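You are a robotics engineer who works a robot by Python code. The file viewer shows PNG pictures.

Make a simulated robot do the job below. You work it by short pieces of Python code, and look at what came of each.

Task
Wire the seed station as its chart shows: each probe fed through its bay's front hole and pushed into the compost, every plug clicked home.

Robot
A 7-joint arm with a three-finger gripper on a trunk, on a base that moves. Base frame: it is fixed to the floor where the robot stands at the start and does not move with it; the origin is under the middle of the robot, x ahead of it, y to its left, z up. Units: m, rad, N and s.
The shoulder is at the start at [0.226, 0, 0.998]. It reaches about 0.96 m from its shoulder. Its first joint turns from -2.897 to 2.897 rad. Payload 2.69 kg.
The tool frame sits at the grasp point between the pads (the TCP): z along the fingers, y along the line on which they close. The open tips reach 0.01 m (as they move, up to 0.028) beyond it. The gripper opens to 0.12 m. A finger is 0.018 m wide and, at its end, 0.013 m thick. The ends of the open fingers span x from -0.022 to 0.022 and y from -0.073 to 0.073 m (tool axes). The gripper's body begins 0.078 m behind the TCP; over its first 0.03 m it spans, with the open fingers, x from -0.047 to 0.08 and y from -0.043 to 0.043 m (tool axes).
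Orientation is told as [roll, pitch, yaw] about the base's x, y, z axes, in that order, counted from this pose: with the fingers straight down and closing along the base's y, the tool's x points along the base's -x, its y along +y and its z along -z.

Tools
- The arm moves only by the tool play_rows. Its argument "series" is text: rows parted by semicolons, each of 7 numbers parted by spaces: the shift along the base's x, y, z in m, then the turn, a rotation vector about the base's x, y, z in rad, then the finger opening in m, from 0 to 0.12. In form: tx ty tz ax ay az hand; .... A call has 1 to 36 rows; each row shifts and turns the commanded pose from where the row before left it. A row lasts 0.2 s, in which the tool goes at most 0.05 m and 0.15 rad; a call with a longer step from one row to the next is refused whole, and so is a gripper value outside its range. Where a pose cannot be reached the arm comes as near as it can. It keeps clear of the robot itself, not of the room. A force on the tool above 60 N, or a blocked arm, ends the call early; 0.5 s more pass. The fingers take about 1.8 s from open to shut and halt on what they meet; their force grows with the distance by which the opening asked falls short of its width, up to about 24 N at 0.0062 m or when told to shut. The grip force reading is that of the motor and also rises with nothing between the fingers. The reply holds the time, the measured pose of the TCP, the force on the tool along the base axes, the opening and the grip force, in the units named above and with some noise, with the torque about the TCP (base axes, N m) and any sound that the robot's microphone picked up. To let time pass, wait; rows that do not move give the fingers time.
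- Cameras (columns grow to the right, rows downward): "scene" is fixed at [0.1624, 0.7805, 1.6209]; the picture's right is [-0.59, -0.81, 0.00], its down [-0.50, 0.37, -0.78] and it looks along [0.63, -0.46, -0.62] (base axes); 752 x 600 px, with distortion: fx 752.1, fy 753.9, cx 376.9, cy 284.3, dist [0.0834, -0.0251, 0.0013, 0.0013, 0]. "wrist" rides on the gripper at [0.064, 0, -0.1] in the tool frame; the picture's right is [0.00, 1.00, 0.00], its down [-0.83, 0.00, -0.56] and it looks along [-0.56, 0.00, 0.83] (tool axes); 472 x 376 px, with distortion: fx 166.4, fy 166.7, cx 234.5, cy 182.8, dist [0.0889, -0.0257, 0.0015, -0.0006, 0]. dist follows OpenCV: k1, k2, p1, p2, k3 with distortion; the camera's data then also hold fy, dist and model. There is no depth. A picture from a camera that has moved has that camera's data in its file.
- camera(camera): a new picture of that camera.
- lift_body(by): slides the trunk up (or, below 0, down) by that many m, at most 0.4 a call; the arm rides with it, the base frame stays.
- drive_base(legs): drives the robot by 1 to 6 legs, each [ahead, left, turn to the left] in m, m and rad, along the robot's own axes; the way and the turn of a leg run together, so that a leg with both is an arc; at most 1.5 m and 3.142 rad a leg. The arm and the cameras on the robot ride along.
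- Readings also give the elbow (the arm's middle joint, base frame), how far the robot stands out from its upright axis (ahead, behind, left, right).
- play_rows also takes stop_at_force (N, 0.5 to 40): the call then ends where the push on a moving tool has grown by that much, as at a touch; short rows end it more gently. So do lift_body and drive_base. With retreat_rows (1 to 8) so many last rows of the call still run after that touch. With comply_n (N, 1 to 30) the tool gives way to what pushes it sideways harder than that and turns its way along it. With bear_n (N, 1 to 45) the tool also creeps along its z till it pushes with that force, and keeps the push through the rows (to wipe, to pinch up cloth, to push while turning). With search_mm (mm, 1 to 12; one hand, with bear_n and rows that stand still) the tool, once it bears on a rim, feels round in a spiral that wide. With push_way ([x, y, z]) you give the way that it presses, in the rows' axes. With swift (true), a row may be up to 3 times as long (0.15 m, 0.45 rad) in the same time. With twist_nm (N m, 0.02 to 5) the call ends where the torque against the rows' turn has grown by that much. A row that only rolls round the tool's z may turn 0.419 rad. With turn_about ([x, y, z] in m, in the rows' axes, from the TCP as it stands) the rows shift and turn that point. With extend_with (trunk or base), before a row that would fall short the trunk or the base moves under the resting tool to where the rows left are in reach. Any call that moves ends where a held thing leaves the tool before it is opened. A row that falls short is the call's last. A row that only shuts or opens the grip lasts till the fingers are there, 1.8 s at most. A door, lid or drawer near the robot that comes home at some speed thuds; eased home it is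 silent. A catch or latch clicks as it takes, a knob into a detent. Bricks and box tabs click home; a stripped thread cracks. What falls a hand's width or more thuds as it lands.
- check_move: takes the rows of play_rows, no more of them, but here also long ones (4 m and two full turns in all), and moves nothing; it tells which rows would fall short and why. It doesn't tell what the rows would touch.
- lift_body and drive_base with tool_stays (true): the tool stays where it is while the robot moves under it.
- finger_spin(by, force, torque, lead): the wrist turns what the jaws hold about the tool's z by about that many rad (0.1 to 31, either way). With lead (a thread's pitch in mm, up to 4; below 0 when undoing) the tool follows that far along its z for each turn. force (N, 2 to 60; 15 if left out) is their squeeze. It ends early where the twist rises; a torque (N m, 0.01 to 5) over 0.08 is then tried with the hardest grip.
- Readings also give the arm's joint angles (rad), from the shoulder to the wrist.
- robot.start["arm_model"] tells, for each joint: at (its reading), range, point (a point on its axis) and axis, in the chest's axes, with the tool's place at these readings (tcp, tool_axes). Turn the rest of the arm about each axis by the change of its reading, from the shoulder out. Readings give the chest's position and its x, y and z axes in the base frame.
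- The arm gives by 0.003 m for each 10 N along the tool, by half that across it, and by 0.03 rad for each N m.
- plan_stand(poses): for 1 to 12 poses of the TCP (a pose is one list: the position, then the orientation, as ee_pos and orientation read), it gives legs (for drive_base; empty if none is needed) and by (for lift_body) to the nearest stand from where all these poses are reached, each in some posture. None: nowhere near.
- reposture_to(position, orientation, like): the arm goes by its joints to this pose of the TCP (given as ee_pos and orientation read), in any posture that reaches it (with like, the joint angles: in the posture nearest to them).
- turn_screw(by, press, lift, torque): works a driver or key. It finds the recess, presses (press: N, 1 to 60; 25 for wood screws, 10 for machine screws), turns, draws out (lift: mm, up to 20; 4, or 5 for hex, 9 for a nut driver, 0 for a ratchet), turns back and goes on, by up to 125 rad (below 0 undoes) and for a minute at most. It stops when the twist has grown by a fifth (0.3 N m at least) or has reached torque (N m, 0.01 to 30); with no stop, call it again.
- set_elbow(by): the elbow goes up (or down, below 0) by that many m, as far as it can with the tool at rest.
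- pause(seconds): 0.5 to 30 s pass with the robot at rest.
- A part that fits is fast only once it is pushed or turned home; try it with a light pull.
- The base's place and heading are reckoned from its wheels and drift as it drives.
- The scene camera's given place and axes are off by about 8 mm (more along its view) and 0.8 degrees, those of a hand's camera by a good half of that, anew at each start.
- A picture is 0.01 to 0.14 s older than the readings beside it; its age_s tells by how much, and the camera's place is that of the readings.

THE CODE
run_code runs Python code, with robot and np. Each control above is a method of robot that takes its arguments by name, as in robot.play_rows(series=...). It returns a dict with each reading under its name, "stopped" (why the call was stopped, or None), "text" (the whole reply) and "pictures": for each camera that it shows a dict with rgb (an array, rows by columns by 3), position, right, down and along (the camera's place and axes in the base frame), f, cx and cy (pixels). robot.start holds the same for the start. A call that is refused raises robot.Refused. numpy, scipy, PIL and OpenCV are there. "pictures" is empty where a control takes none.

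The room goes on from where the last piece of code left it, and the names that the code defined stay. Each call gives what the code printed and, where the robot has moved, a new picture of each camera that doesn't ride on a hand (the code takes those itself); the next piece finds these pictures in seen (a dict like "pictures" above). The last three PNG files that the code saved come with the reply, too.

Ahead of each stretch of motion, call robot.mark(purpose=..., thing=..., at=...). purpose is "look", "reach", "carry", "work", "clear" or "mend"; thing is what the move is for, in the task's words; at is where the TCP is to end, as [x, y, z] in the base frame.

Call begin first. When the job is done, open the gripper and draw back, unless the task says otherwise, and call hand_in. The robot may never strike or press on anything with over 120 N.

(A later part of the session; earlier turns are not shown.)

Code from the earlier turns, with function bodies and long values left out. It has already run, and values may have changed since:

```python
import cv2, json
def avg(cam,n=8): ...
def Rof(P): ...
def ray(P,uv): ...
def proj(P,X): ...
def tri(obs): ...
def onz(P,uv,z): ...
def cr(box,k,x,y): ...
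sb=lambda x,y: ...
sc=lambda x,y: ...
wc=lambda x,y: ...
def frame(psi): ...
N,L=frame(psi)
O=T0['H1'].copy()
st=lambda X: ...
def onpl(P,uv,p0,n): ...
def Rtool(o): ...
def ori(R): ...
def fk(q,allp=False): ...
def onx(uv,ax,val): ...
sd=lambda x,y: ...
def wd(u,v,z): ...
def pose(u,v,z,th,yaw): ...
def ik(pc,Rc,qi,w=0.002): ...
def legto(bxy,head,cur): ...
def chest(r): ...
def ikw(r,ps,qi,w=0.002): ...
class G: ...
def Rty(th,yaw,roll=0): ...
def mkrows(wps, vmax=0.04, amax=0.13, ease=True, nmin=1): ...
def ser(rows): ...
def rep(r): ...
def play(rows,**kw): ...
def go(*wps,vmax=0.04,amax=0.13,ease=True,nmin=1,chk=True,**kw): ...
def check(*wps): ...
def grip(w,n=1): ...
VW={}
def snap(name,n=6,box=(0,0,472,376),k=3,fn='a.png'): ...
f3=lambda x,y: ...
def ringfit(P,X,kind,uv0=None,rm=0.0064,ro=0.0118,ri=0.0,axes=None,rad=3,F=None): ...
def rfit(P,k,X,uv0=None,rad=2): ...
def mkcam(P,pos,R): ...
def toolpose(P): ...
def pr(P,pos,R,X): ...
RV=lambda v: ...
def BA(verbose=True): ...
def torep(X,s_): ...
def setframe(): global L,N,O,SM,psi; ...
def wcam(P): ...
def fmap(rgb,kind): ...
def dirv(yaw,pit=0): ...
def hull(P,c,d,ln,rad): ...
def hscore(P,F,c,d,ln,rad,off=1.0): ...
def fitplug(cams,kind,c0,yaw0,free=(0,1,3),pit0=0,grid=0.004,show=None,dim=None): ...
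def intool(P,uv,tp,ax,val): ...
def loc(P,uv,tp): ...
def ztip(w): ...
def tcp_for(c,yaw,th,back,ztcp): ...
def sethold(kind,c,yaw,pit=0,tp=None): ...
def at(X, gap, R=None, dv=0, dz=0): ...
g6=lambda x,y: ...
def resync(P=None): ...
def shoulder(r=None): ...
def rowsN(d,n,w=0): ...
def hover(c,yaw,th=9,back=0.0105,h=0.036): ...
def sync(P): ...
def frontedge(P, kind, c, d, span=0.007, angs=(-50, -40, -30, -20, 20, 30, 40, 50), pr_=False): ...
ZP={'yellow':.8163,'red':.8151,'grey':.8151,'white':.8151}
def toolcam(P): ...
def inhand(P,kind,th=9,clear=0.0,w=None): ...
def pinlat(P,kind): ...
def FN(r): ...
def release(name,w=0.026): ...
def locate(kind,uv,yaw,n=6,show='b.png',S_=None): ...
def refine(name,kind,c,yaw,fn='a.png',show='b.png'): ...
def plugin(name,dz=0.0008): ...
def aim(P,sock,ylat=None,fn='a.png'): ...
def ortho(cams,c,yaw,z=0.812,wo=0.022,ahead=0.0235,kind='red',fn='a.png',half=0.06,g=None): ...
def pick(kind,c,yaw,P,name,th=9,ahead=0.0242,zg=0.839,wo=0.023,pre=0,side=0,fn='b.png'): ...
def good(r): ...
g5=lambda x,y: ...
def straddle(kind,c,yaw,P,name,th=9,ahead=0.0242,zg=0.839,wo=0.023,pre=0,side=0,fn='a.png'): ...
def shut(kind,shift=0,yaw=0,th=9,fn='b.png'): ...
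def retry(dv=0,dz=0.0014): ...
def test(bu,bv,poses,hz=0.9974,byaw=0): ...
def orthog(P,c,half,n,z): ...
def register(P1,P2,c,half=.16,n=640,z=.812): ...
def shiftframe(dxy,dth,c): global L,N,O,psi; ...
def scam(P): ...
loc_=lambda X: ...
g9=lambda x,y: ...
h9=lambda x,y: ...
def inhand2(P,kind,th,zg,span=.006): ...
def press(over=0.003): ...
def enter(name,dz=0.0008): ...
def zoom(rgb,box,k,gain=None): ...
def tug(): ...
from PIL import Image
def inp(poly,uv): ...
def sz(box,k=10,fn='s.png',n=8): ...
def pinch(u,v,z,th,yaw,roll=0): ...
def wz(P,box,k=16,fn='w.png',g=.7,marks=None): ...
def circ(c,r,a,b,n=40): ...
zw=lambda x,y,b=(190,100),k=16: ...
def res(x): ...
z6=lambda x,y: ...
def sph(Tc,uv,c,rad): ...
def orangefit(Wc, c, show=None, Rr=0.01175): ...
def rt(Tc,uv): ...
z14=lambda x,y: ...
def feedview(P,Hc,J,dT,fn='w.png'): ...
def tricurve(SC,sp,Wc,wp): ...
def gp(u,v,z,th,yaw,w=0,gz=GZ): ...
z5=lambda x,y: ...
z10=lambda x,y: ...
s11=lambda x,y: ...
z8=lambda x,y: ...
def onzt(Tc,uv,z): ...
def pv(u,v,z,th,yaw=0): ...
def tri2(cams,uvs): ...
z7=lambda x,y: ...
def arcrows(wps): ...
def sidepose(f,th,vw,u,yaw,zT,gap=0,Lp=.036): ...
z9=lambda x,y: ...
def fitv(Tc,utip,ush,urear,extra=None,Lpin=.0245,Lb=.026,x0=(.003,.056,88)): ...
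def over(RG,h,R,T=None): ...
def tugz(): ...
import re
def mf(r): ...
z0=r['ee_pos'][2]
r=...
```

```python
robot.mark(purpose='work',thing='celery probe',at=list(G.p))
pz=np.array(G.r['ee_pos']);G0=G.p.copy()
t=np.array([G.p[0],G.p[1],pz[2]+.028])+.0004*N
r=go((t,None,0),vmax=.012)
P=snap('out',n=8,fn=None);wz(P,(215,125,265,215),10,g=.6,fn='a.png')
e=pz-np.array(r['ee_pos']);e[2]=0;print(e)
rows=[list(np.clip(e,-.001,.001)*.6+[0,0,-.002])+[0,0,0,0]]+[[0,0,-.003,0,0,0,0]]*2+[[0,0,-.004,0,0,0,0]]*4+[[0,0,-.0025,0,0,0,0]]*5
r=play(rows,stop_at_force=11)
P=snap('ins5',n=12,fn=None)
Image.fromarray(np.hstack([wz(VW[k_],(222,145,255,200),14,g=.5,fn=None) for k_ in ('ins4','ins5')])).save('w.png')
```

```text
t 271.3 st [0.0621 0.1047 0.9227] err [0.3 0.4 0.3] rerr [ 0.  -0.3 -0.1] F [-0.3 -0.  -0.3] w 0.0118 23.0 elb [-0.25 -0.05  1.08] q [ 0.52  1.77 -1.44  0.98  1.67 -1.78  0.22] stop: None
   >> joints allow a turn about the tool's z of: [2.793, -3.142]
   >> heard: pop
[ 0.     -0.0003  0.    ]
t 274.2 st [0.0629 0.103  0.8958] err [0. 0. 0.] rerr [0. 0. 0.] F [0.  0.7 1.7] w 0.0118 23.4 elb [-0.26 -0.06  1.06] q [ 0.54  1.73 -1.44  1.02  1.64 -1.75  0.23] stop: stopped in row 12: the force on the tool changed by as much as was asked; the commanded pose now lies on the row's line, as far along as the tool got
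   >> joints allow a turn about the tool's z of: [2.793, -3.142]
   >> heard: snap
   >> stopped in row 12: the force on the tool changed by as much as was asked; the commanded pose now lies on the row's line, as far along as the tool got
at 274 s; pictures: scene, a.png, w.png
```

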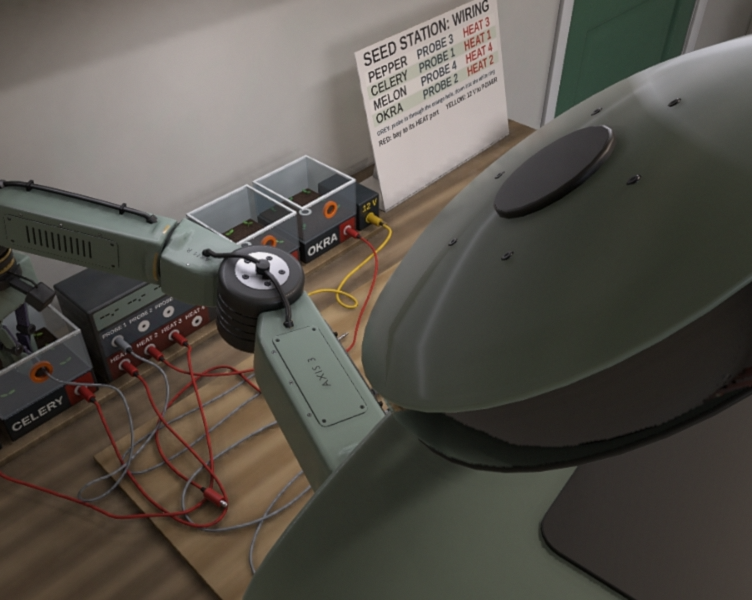

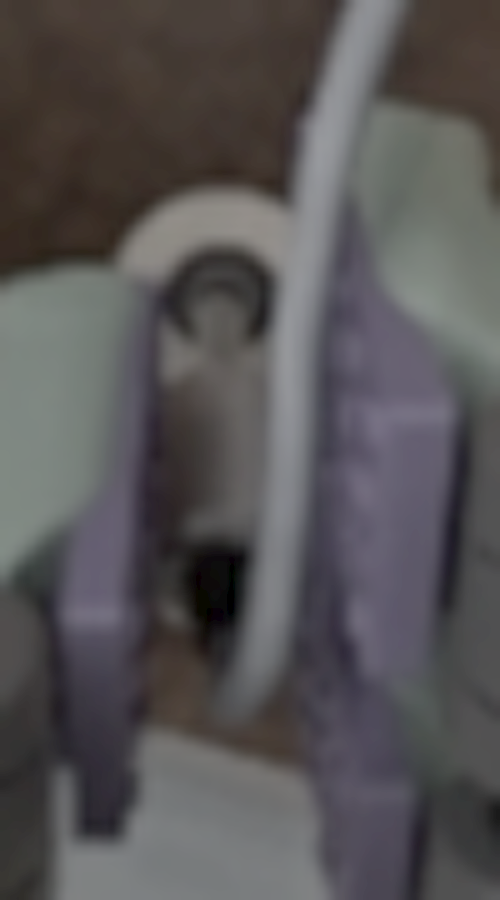

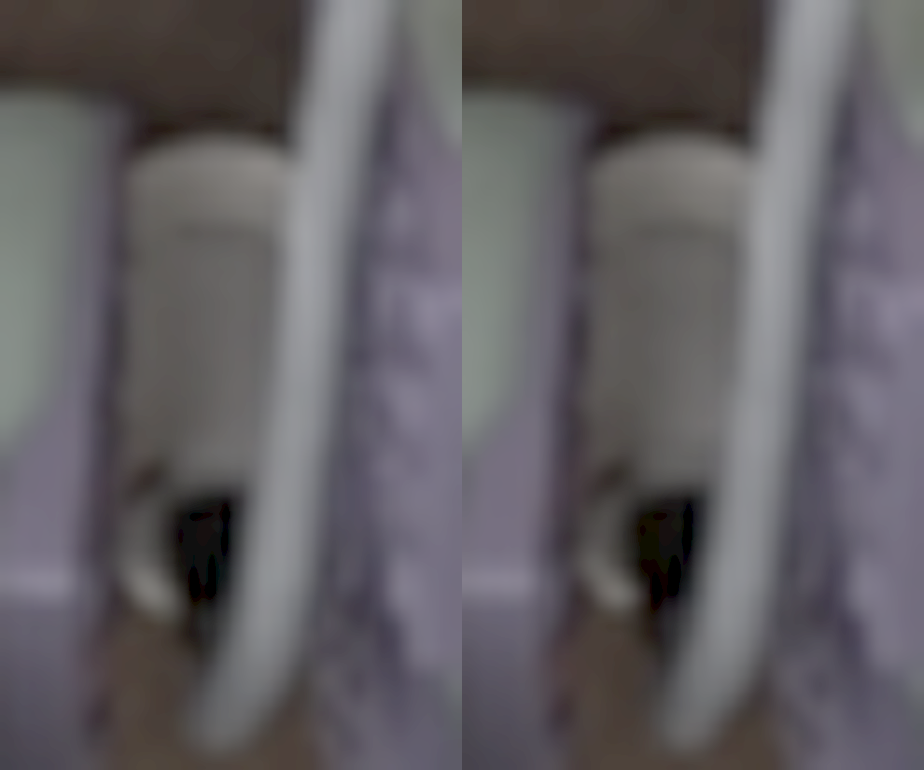

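```python
robot.mark(purpose='clear',thing='celery probe',at=list(wd(.03,.10,.985)))
r=play([[0,0,0,0,0,0,.018],[0,0,0,0,0,0,.026]])
r=go((G.p+[0,0,.035],Rty(0,14),.028),(G.p+[0,0,.075]-.008*N,Rty(2,5),.03),(wd(-.03,.07,1.0),Rty(5,-10),.034),vmax=.025)
P=snap('celdone',n=8,fn='a.png',k=2)
robot.mark(purpose='reach',thing='grey lead for pepper',at=list(wd(-.30,-.16,.99)))
r=go((wd(-.16,-.02,1.0),Rty(5,-45),.04),(wd(-.30,-.14,.99),Rty(5,-88),.045),vmax=.04)
P=snap('g3view',n=10,fn='b.png',k=3)
```

```text
t 275.2 st [0.0634 0.1034 0.8937] err [ 0.4  0.5 -2.1] rerr [0. 0. 0.] F [ 0.1 -0.6  0.7] w 0.0264 0.0 elb [-0.25 -0.06  1.06] q [ 0.54  1.73 -1.45  1.02  1.64 -1.75  0.23] stop: None
   >> mean force: [-0.22, 0.23, 0.43]
   >> joints allow a turn about the tool's z of: [2.793, -3.142]
t 277.6 st [-0.0316  0.0702  0.9974] err [-1.6 -0.1 -2.6] rerr [ 0.1 -0.   0.2] F [ 0.1 -0.7  0.2] w 0.0333 0.0 elb [-0.31 -0.14  1.11] q [ 0.83  1.86 -1.28  1.45  1.77 -1.83  0.94] stop: None
   >> joints allow a turn about the tool's z of: [2.094, -3.84]
t 280.6 st [-0.3026 -0.1399  0.9885] err [-2.6 -0.5 -1.5] rerr [0.3 0.1 0.2] F [-0.8 -0.4  0.6] w 0.0454 0.1 elb [-0.62 -0.27  1.12] q [ 1.82  1.87 -1.06  2.14  2.04 -1.84  2.06] stop: None
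   >> joints allow a turn about the tool's z of: [0.349, -5.061]
at 281 s; pictures: scene, a.png, b.png
```

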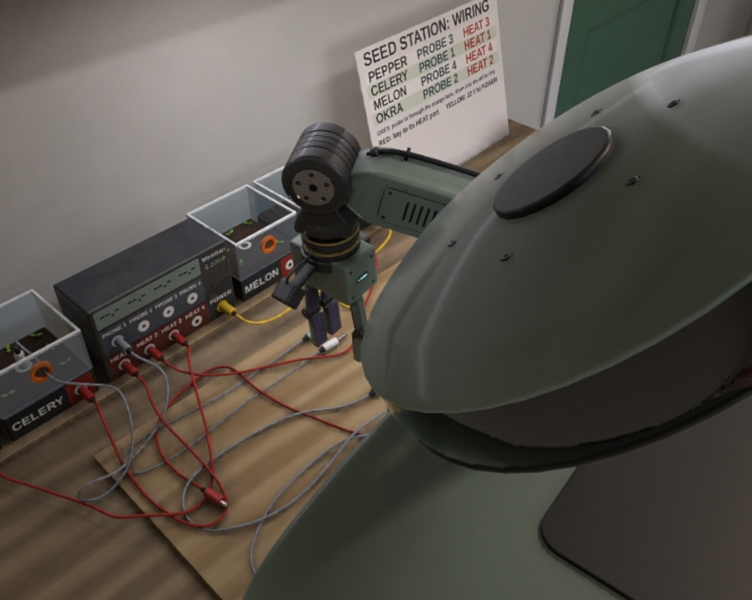

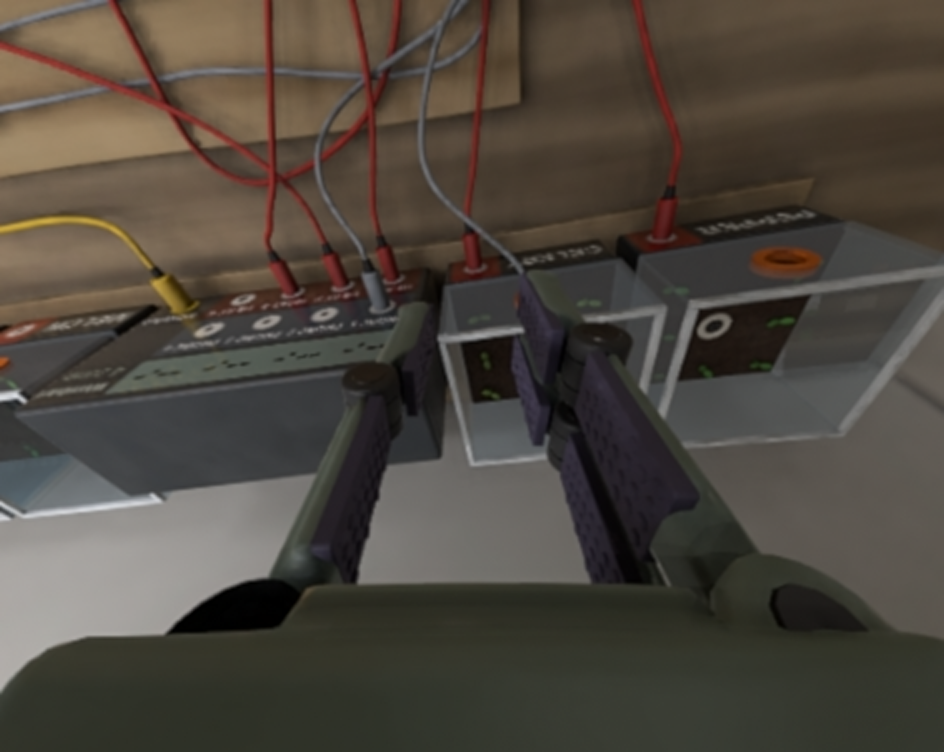

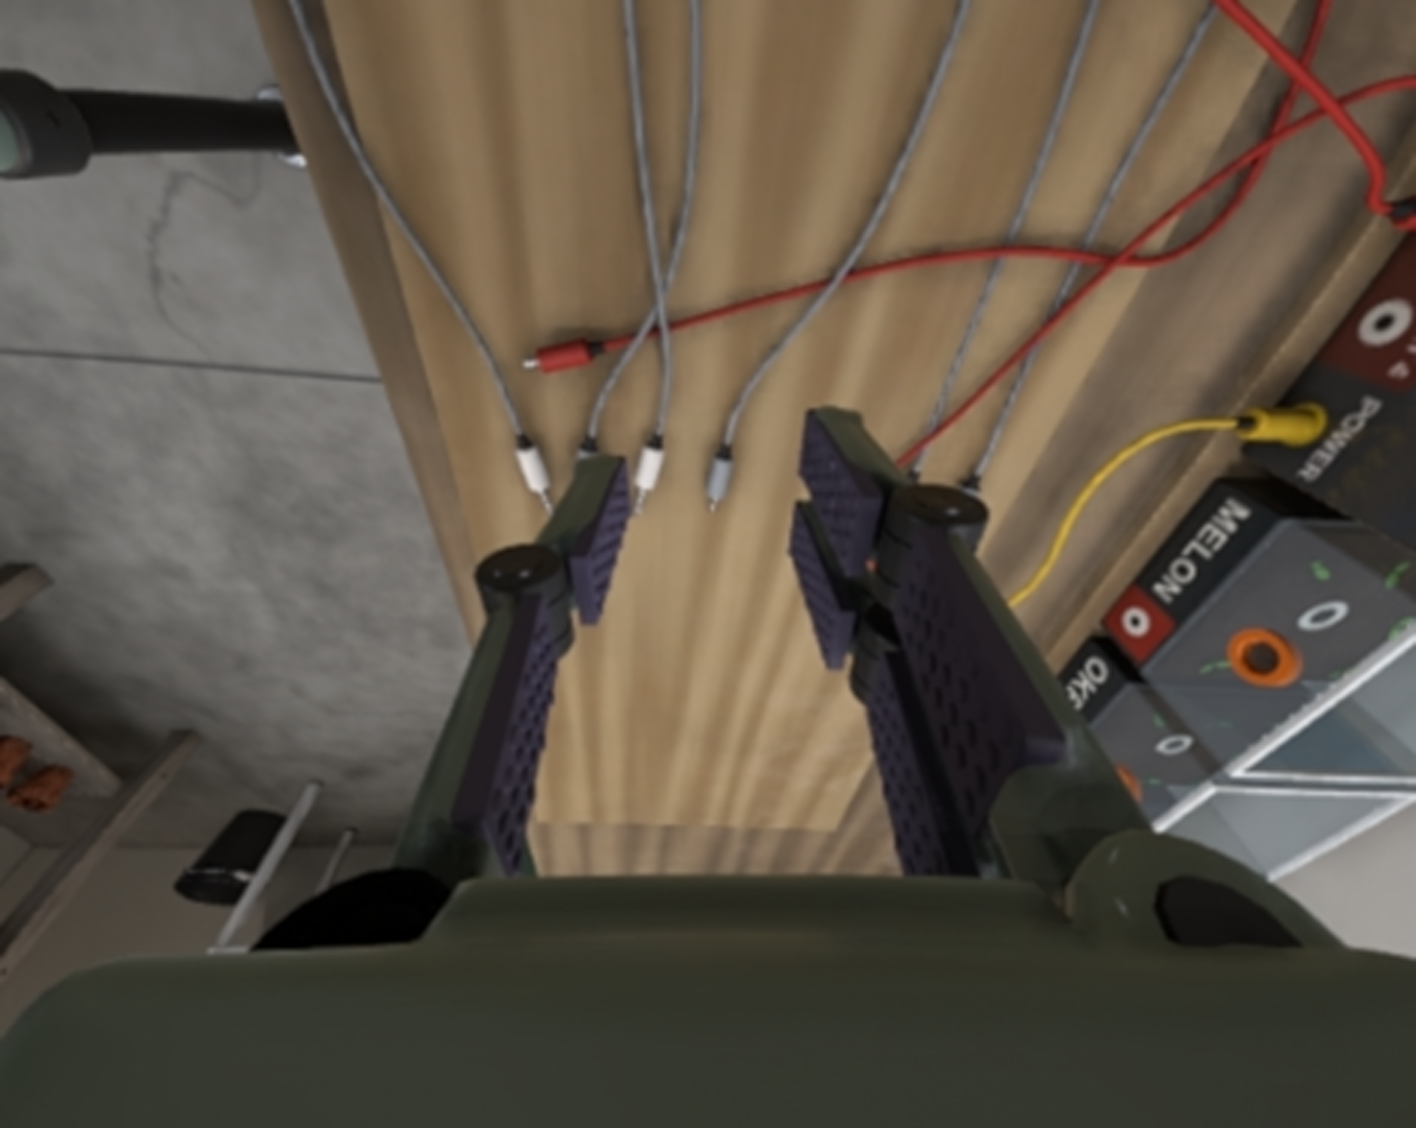

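```python
def topview(C,u0=.02,u1=-.48,v0=.30,v1=-.40,res=.0005,z=.812):
    us=np.arange(u0,u1,-res);vs=np.arange(v0,v1,-res);A,B=np.meshgrid(us,vs,indexing='ij')
    X=O+A[...,None]*N+B[...,None]*L;X[...,2]=z
    uv=proj(C,X.reshape(-1,3)).reshape(A.shape+(2,)).astype(np.float32)
    im=cv2.remap(C['rgb'],uv[...,0],uv[...,1],cv2.INTER_CUBIC);im=(255*(np.clip(im,0,255)/255.)**.75).astype(np.uint8)
    for u in np.arange(np.floor(u0*10)/10,u1,-.1): y=int((u0-u)/res);cv2.line(im,(0,y),(15,y),(0,255,255),1);cv2.putText(im,'%.1f'%u,(18,y+5),0,.5,(0,255,255),1)
    for v in np.arange(np.floor(v0*10)/10,v1,-.1): x=int((v0-v)/res);cv2.line(im,(x,0),(x,15),(0,255,255),1);cv2.putText(im,'%.1f'%v,(x-12,30),0,.5,(0,255,255),1)
    return im
S_=avg('scene',12);SC=scam(S_)
Image.fromarray(topview(SC,v0=.22,v1=-.30,res=.0004)).save('a.png')
Wc=wcam(VW['g3view']);Image.fromarray(topview(Wc,u0=-.08,u1=-.46,v0=.04,v1=-.30,res=.0004)).save('b.png')
Image.fromarray(cv2.resize(np.ascontiguousarray(S_['rgb'][310:440,0:130]),None,fx=7,fy=7,interpolation=cv2.INTER_CUBIC)).save('s.png')
```

```text
at 281 s; pictures: a.png, b.png, s.png
```

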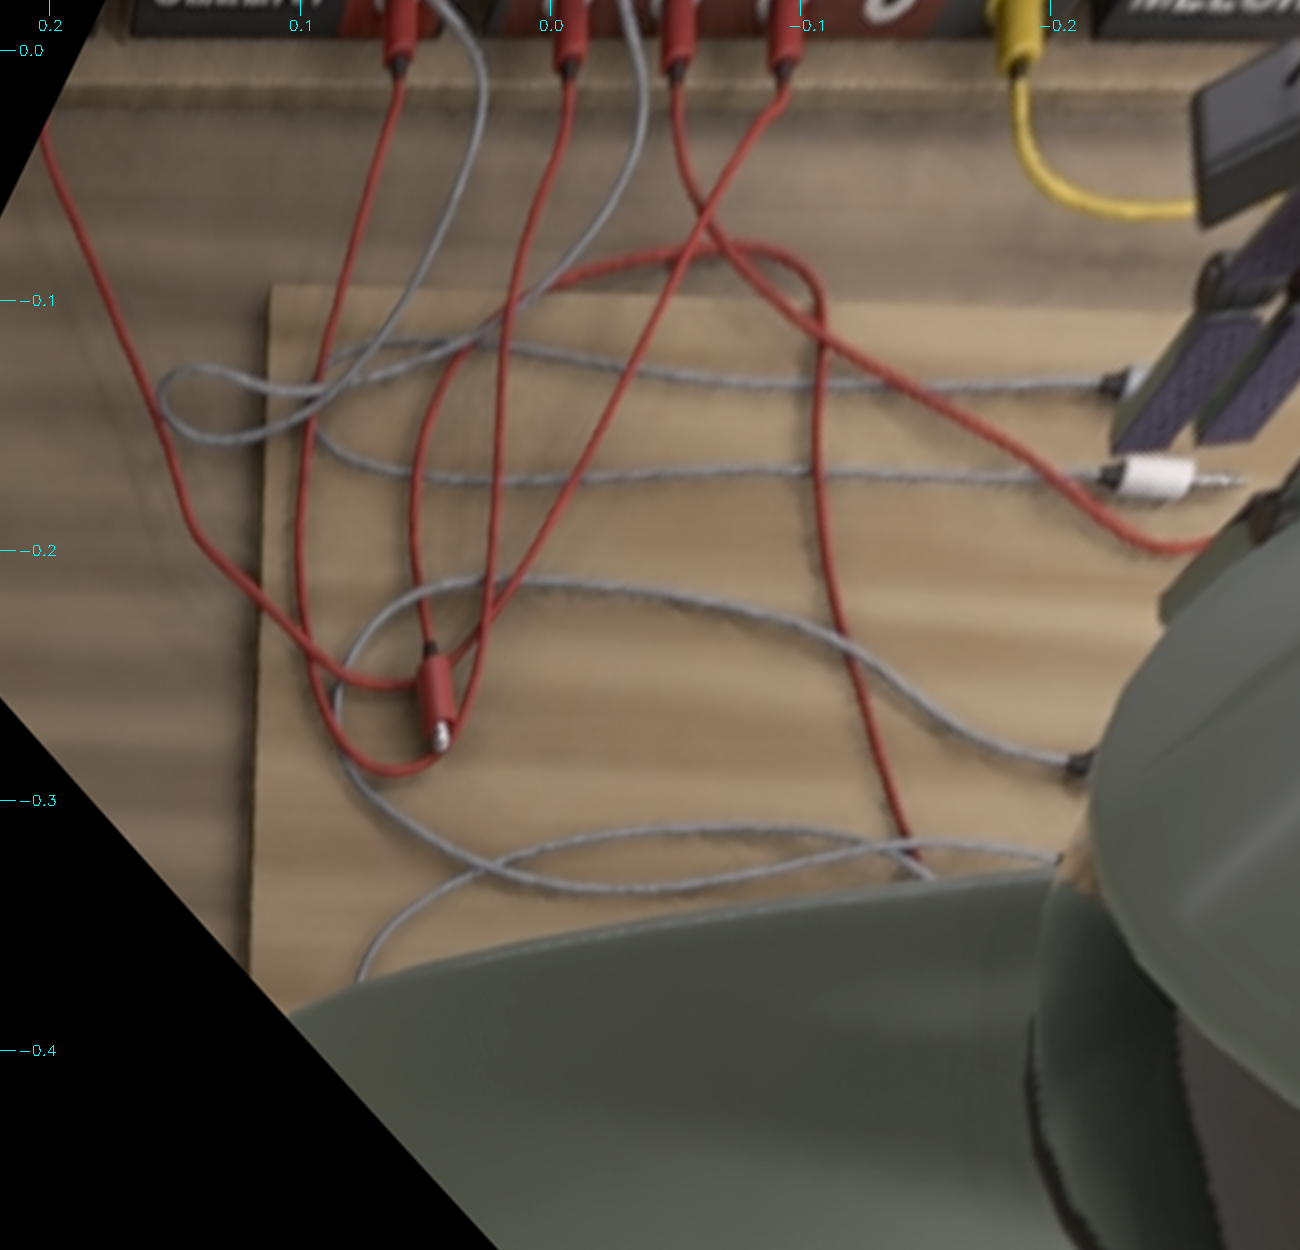

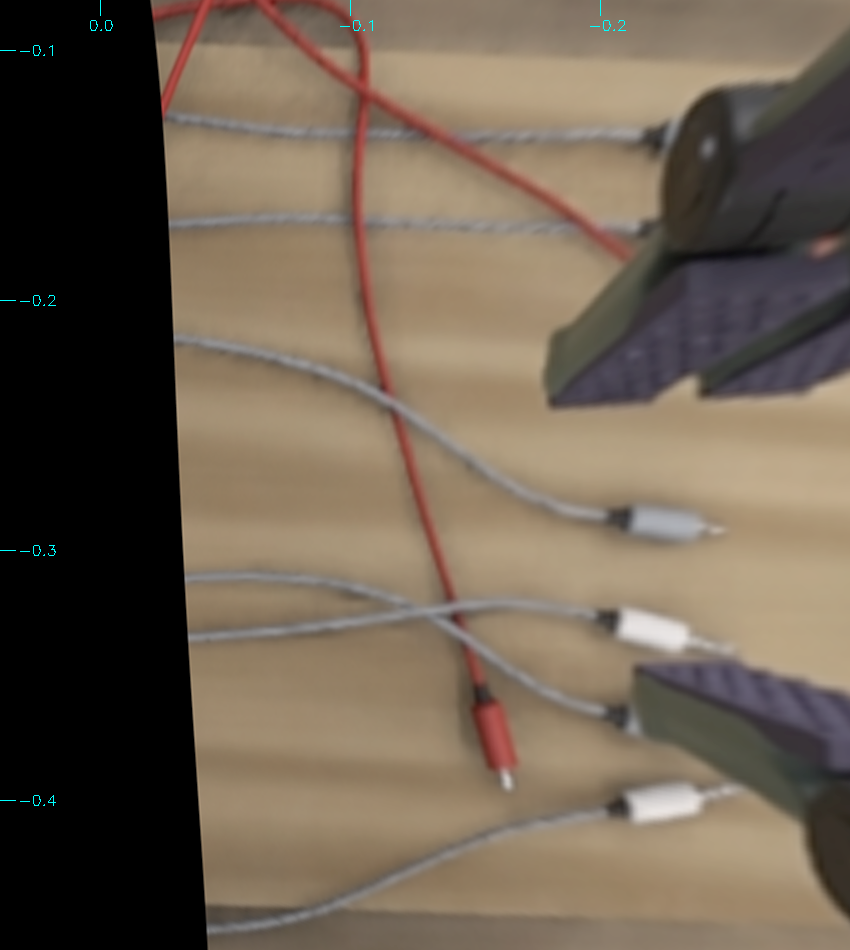

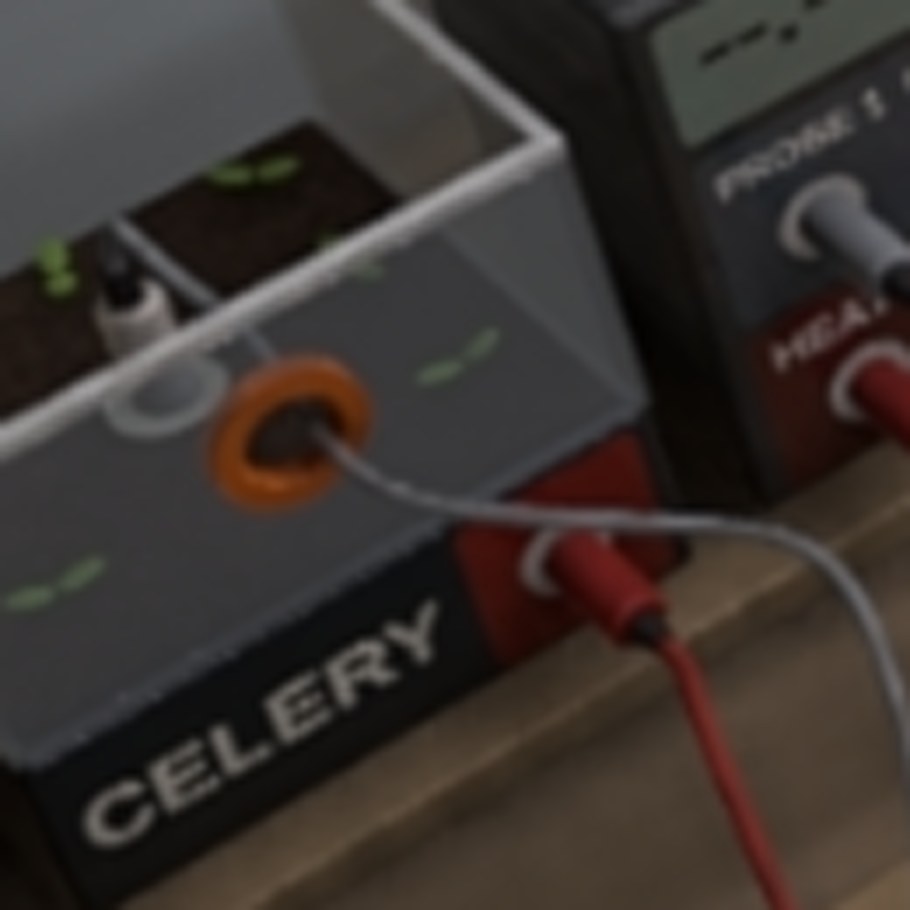

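```python
c,yw,pt,x=fitplug([Wc],'grey',onz(Wc,np.array([718,478])/3-.33,ZP['grey']),-95)
t,R=hover(c,yw,th=5)
robot.mark(purpose='reach',thing='grey plug (pepper)',at=list(t-[0,0,.036]))
r=go((t+[0,0,.03],R,.03),(t,R,.026),vmax=.03)
P,c,yw=refine('g3','grey',c,yw)
ortho([wcam(P),Wc],c,yw,kind='grey',fn='a.png')
```

```text
fit grey [-289.4 -223.3  815.1  -97.2    0.    25.     6. ] score 25.8
t 282.6 st [-0.2877 -0.2103  0.8741] err [ 0.1  0.5 -1.1] rerr [-0.  -0.   0.2] F [-0.6  0.4  0.5] w 0.0263 0.0 elb [-0.63 -0.29  1.08] q [ 1.89  1.78 -1.39  2.14  1.77 -1.65  2.05] stop: None
   >> joints allow a turn about the tool's z of: [0.873, -5.061]
fit grey [-289.7 -223.4  815.1  -97.6    0.    25.     6. ] score 18.2
front edge shift -1.2 [-0.2896 -0.2222  0.8151] -97.6
at 283 s; pictures: scene, b.png, a.png
```

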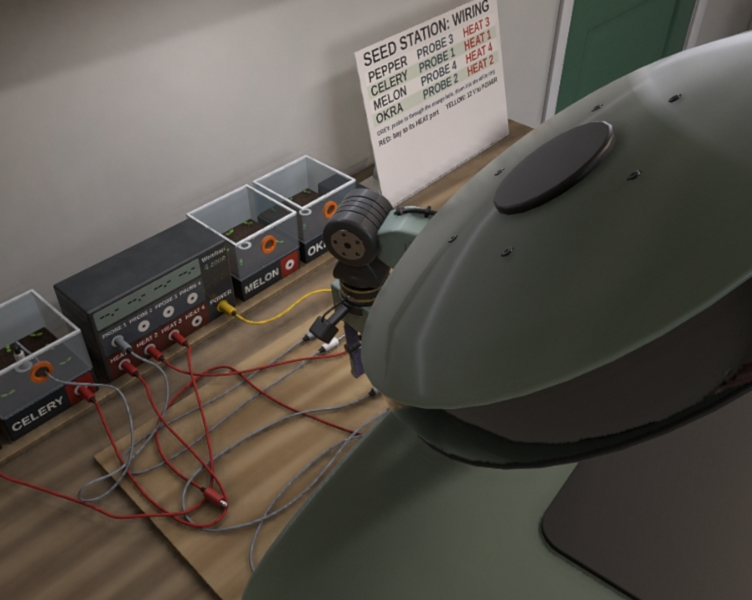

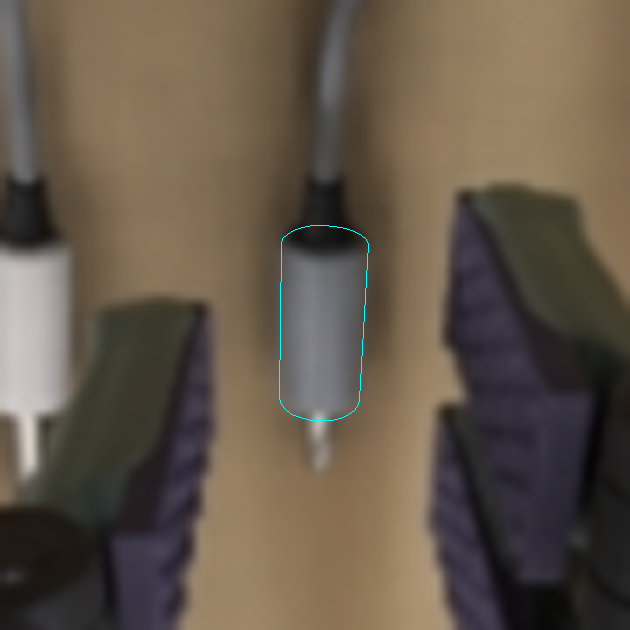

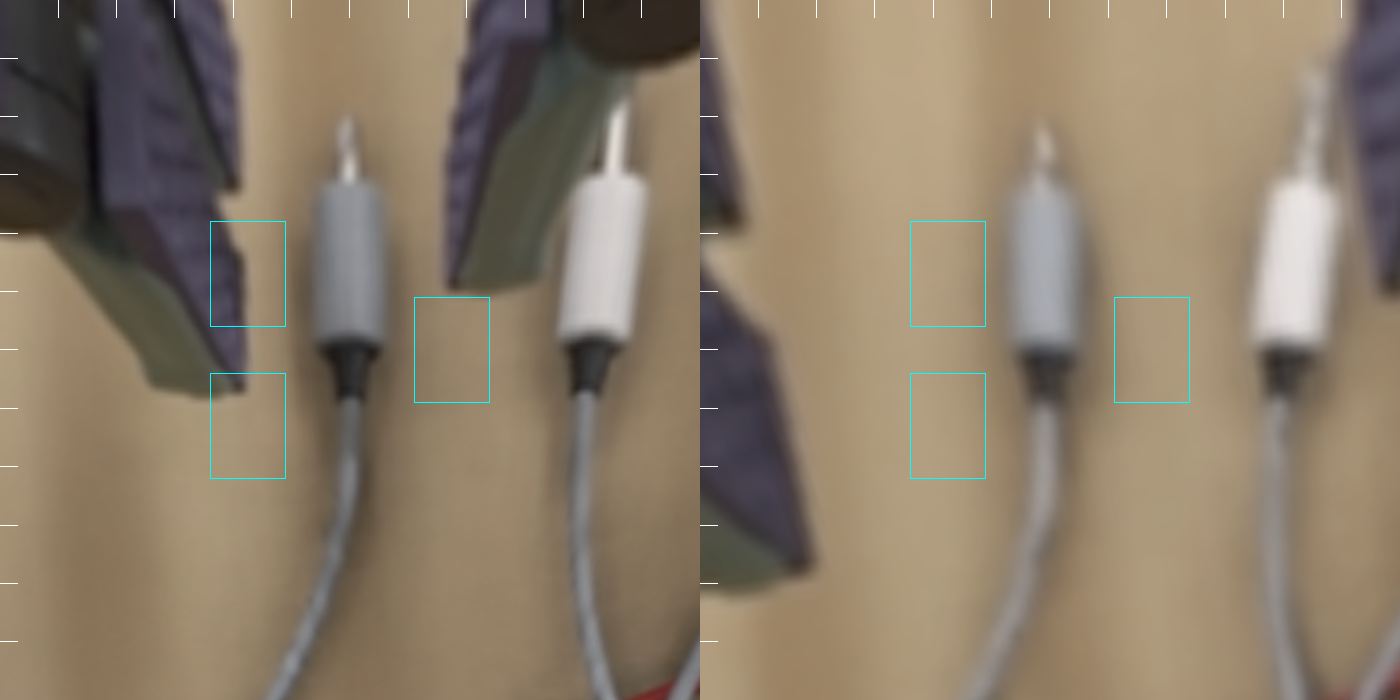

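```python
r=pick('grey',c,yw,P,'grey plug (pepper)',th=5,zg=.8377)
print(G.hs,G.hd)
t,R=at(SM['P3'],.03)
wpsP=[(wd(-.285,-.26,.856),Rty(5,-92),0),(wd(-.265,-.39,.865),Rty(5,-75),0),(wd(-.22,-.30,.905),Rty(5,-35),0),(t-.05*N-.03*L+[0,0,.012],Rty(5,-5),0),(t,R,0)]
check(*wpsP)
```

```text
t 284.8 st [-0.288  -0.2088  0.8379] err [-0.3  0.4  0.2] rerr [-0.1 -0.2  0.1] F [ 1.1 -0.1  1.1] w 0.0113 23.8 elb [-0.63 -0.29  1.06] q [ 1.88  1.74 -1.46  2.17  1.7  -1.61  2.08] stop: None
   >> joints allow a turn about the tool's z of: [0.873, -5.061]
shoulder in tool [-0.0226  0.      0.0243] ahead of G 22.7
[-0.0226  0.      0.0243] [-0.9962  0.      0.0872]
19 every row is in reach
at 285 s; pictures: scene, b.png
```

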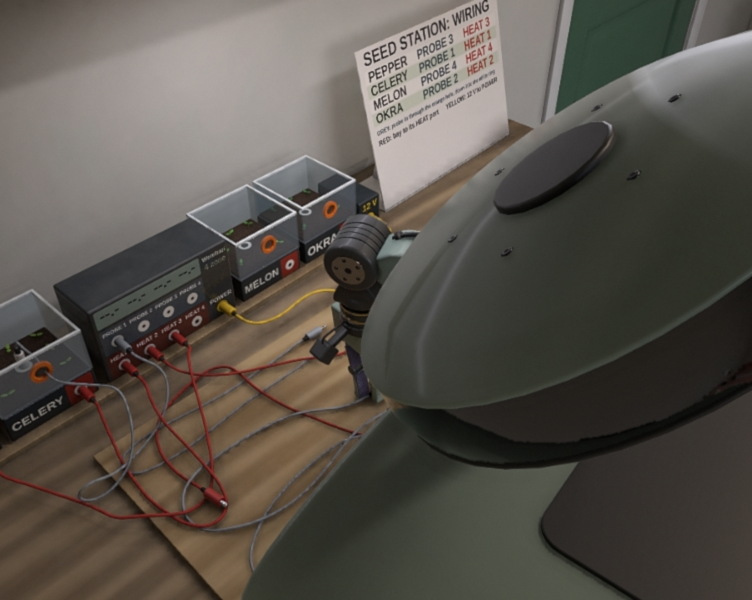

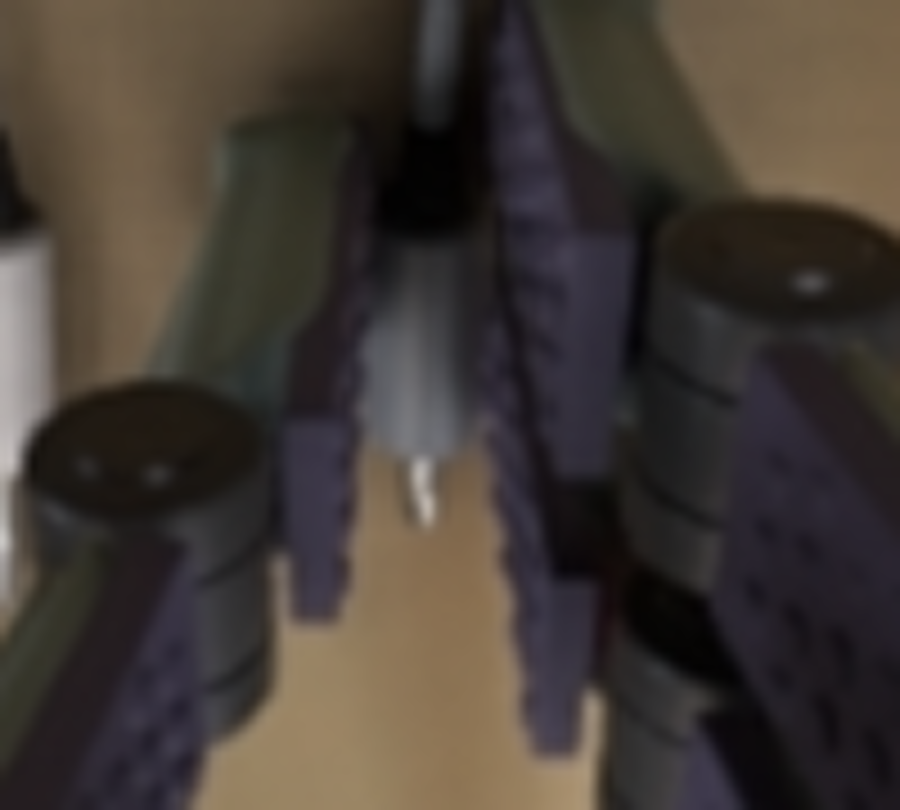

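```python
robot.mark(purpose='carry',thing='grey plug (pepper)',at=list(t))
r=go(wpsP[0],(wd(-.262,-.385,.868),Rty(5,-72),0),vmax=.03)
S_=avg('scene',6);Image.fromarray(topview(scam(S_),u1=-.40,v0=.22,v1=-.30,res=.0005)).save('a.png')
```

```text
t 286.8 st [-0.2621 -0.3862  0.8681] err [ 0.1 -1.2  0.1] rerr [0.  0.  0.3] F [ 0.1  0.3 -0.2] w 0.0113 24.1 elb [-0.62 -0.29  1.06] q [ 1.84  1.72 -1.45  1.63  1.65 -1.65  1.13] stop: None
   >> joints allow a turn about the tool's z of: [1.745, -4.014]
at 287 s; pictures: scene, a.png
```

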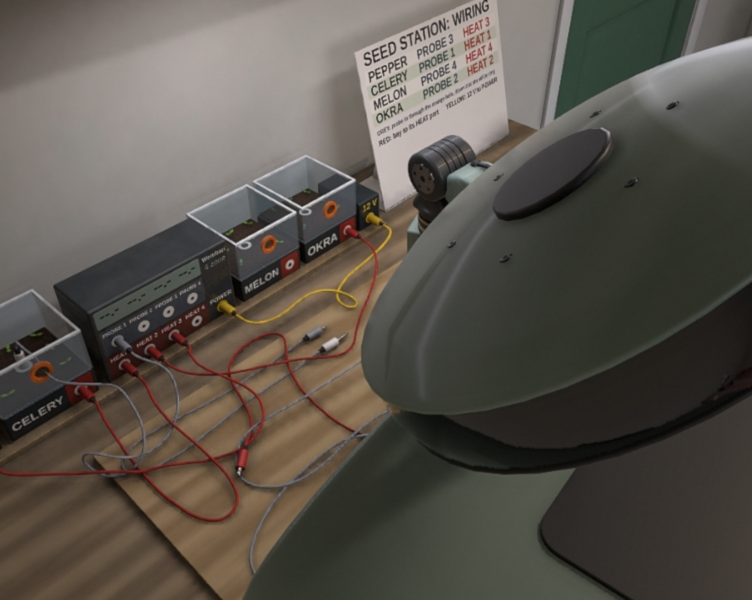

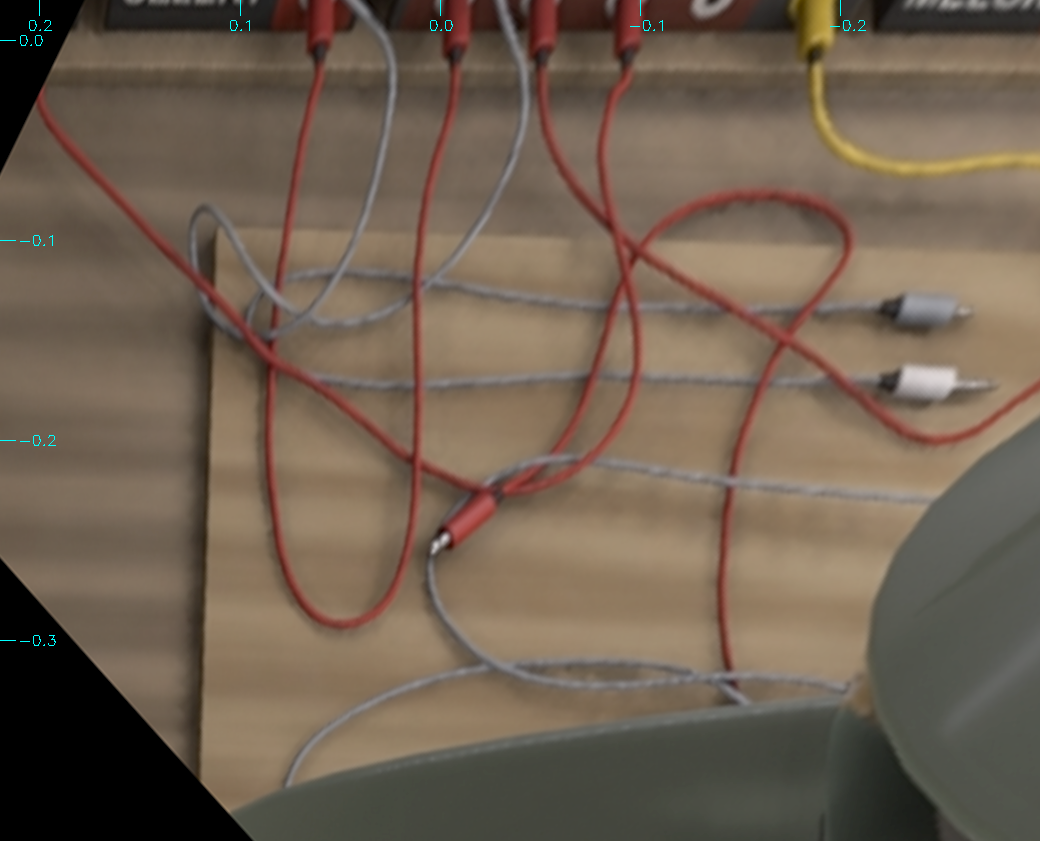

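```python
a=(wd(-.275,-.515,.862),Rty(5,-75),0);check(a)
r=go(a,vmax=.025,stop_at_force=None) if False else go(a,vmax=.025)
S_=avg('scene',6);Image.fromarray(topview(scam(S_),u1=-.40,v0=.22,v1=-.30,res=.0005)).save('a.png')
```

```text
5 every row is in reach
t 288.7 st [-0.2745 -0.5157  0.8621] err [ 0.6 -0.6  0.1] rerr [-0.1  0.1  0.3] F [ 0.1 -0.  -0.8] w 0.0113 23.9 elb [-0.58 -0.3   1.05] q [ 1.73  1.7  -1.5   1.13  1.6  -1.64  0.8 ] stop: None
   >> joints allow a turn about the tool's z of: [2.094, -3.665]
at 289 s; pictures: scene, a.png
```

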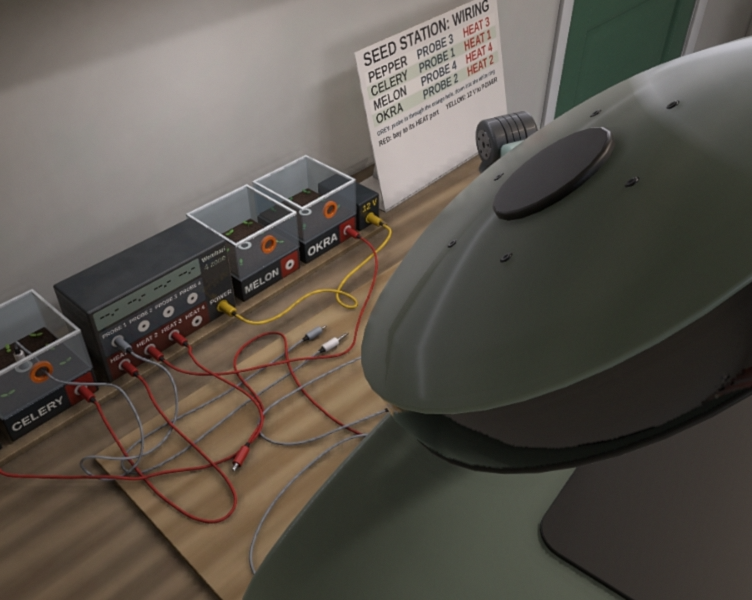

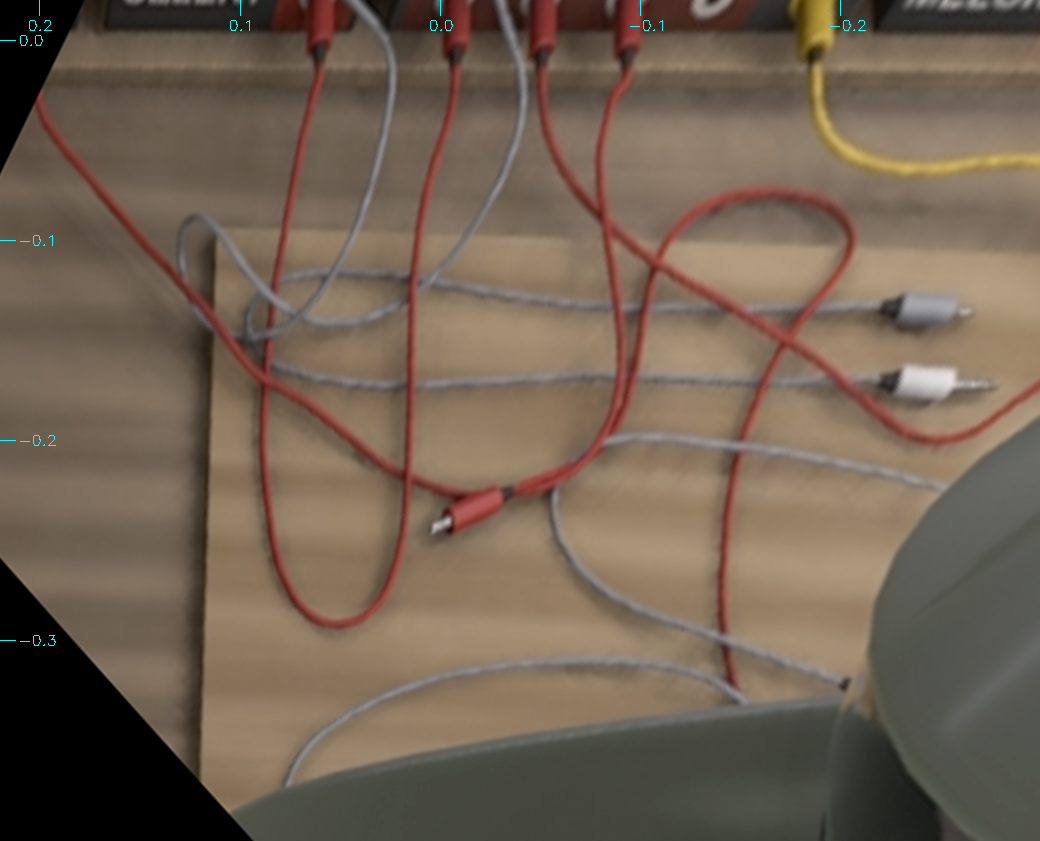

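```python
S_=sz((215,385,305,480),11,n=24)
check((wd(-.30,-.565,.862),Rty(5,-78),0))
```

```text
3 every row is in reach
at 289 s; pictures: scene, s.png
```

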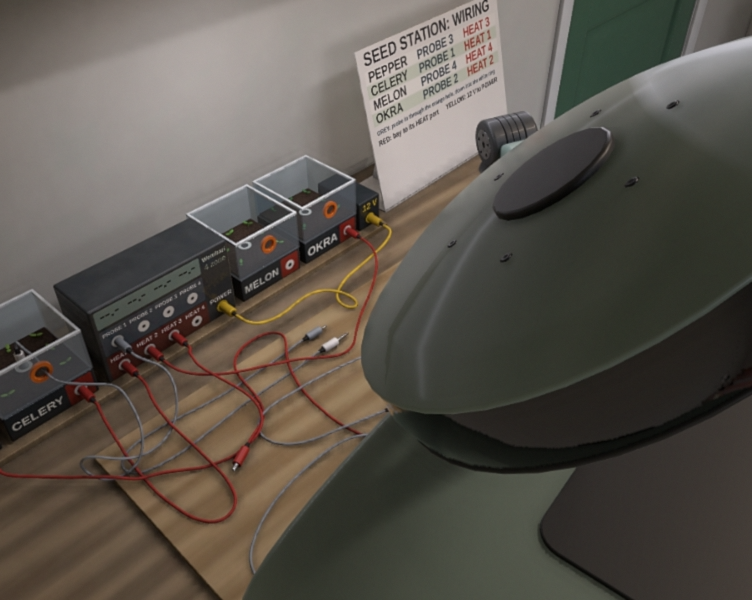

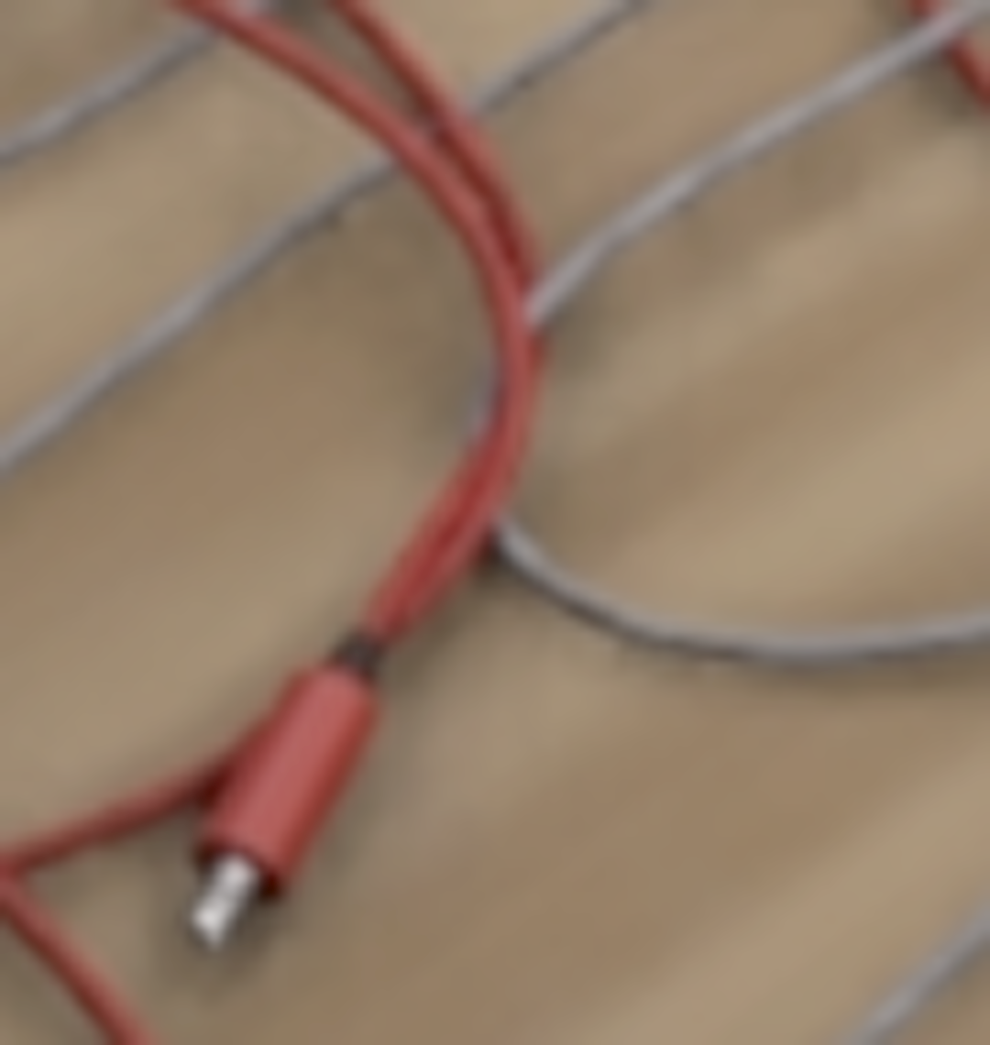

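```python
a=(wd(-.325,-.575,.862),Rty(5,-82),0);check(a)
r=go(a,vmax=.02)
S_=sz((215,370,335,480),9,n=12);Image.fromarray(topview(scam(S_),u1=-.40,v0=.22,v1=-.30,res=.0006)).save('a.png')
```

```text
4 every row is in reach
t 290.5 st [-0.3271 -0.5733  0.8619] err [-2.4  1.2 -0.1] rerr [-0.1 -0.1  0.2] F [0.  0.1 0.4] w 0.0113 23.8 elb [-0.58 -0.3   1.05] q [ 1.72  1.7  -1.52  0.92  1.59 -1.63  0.71] stop: None
   >> joints allow a turn about the tool's z of: [2.269, -3.665]
at 291 s; pictures: scene, s.png, a.png
```

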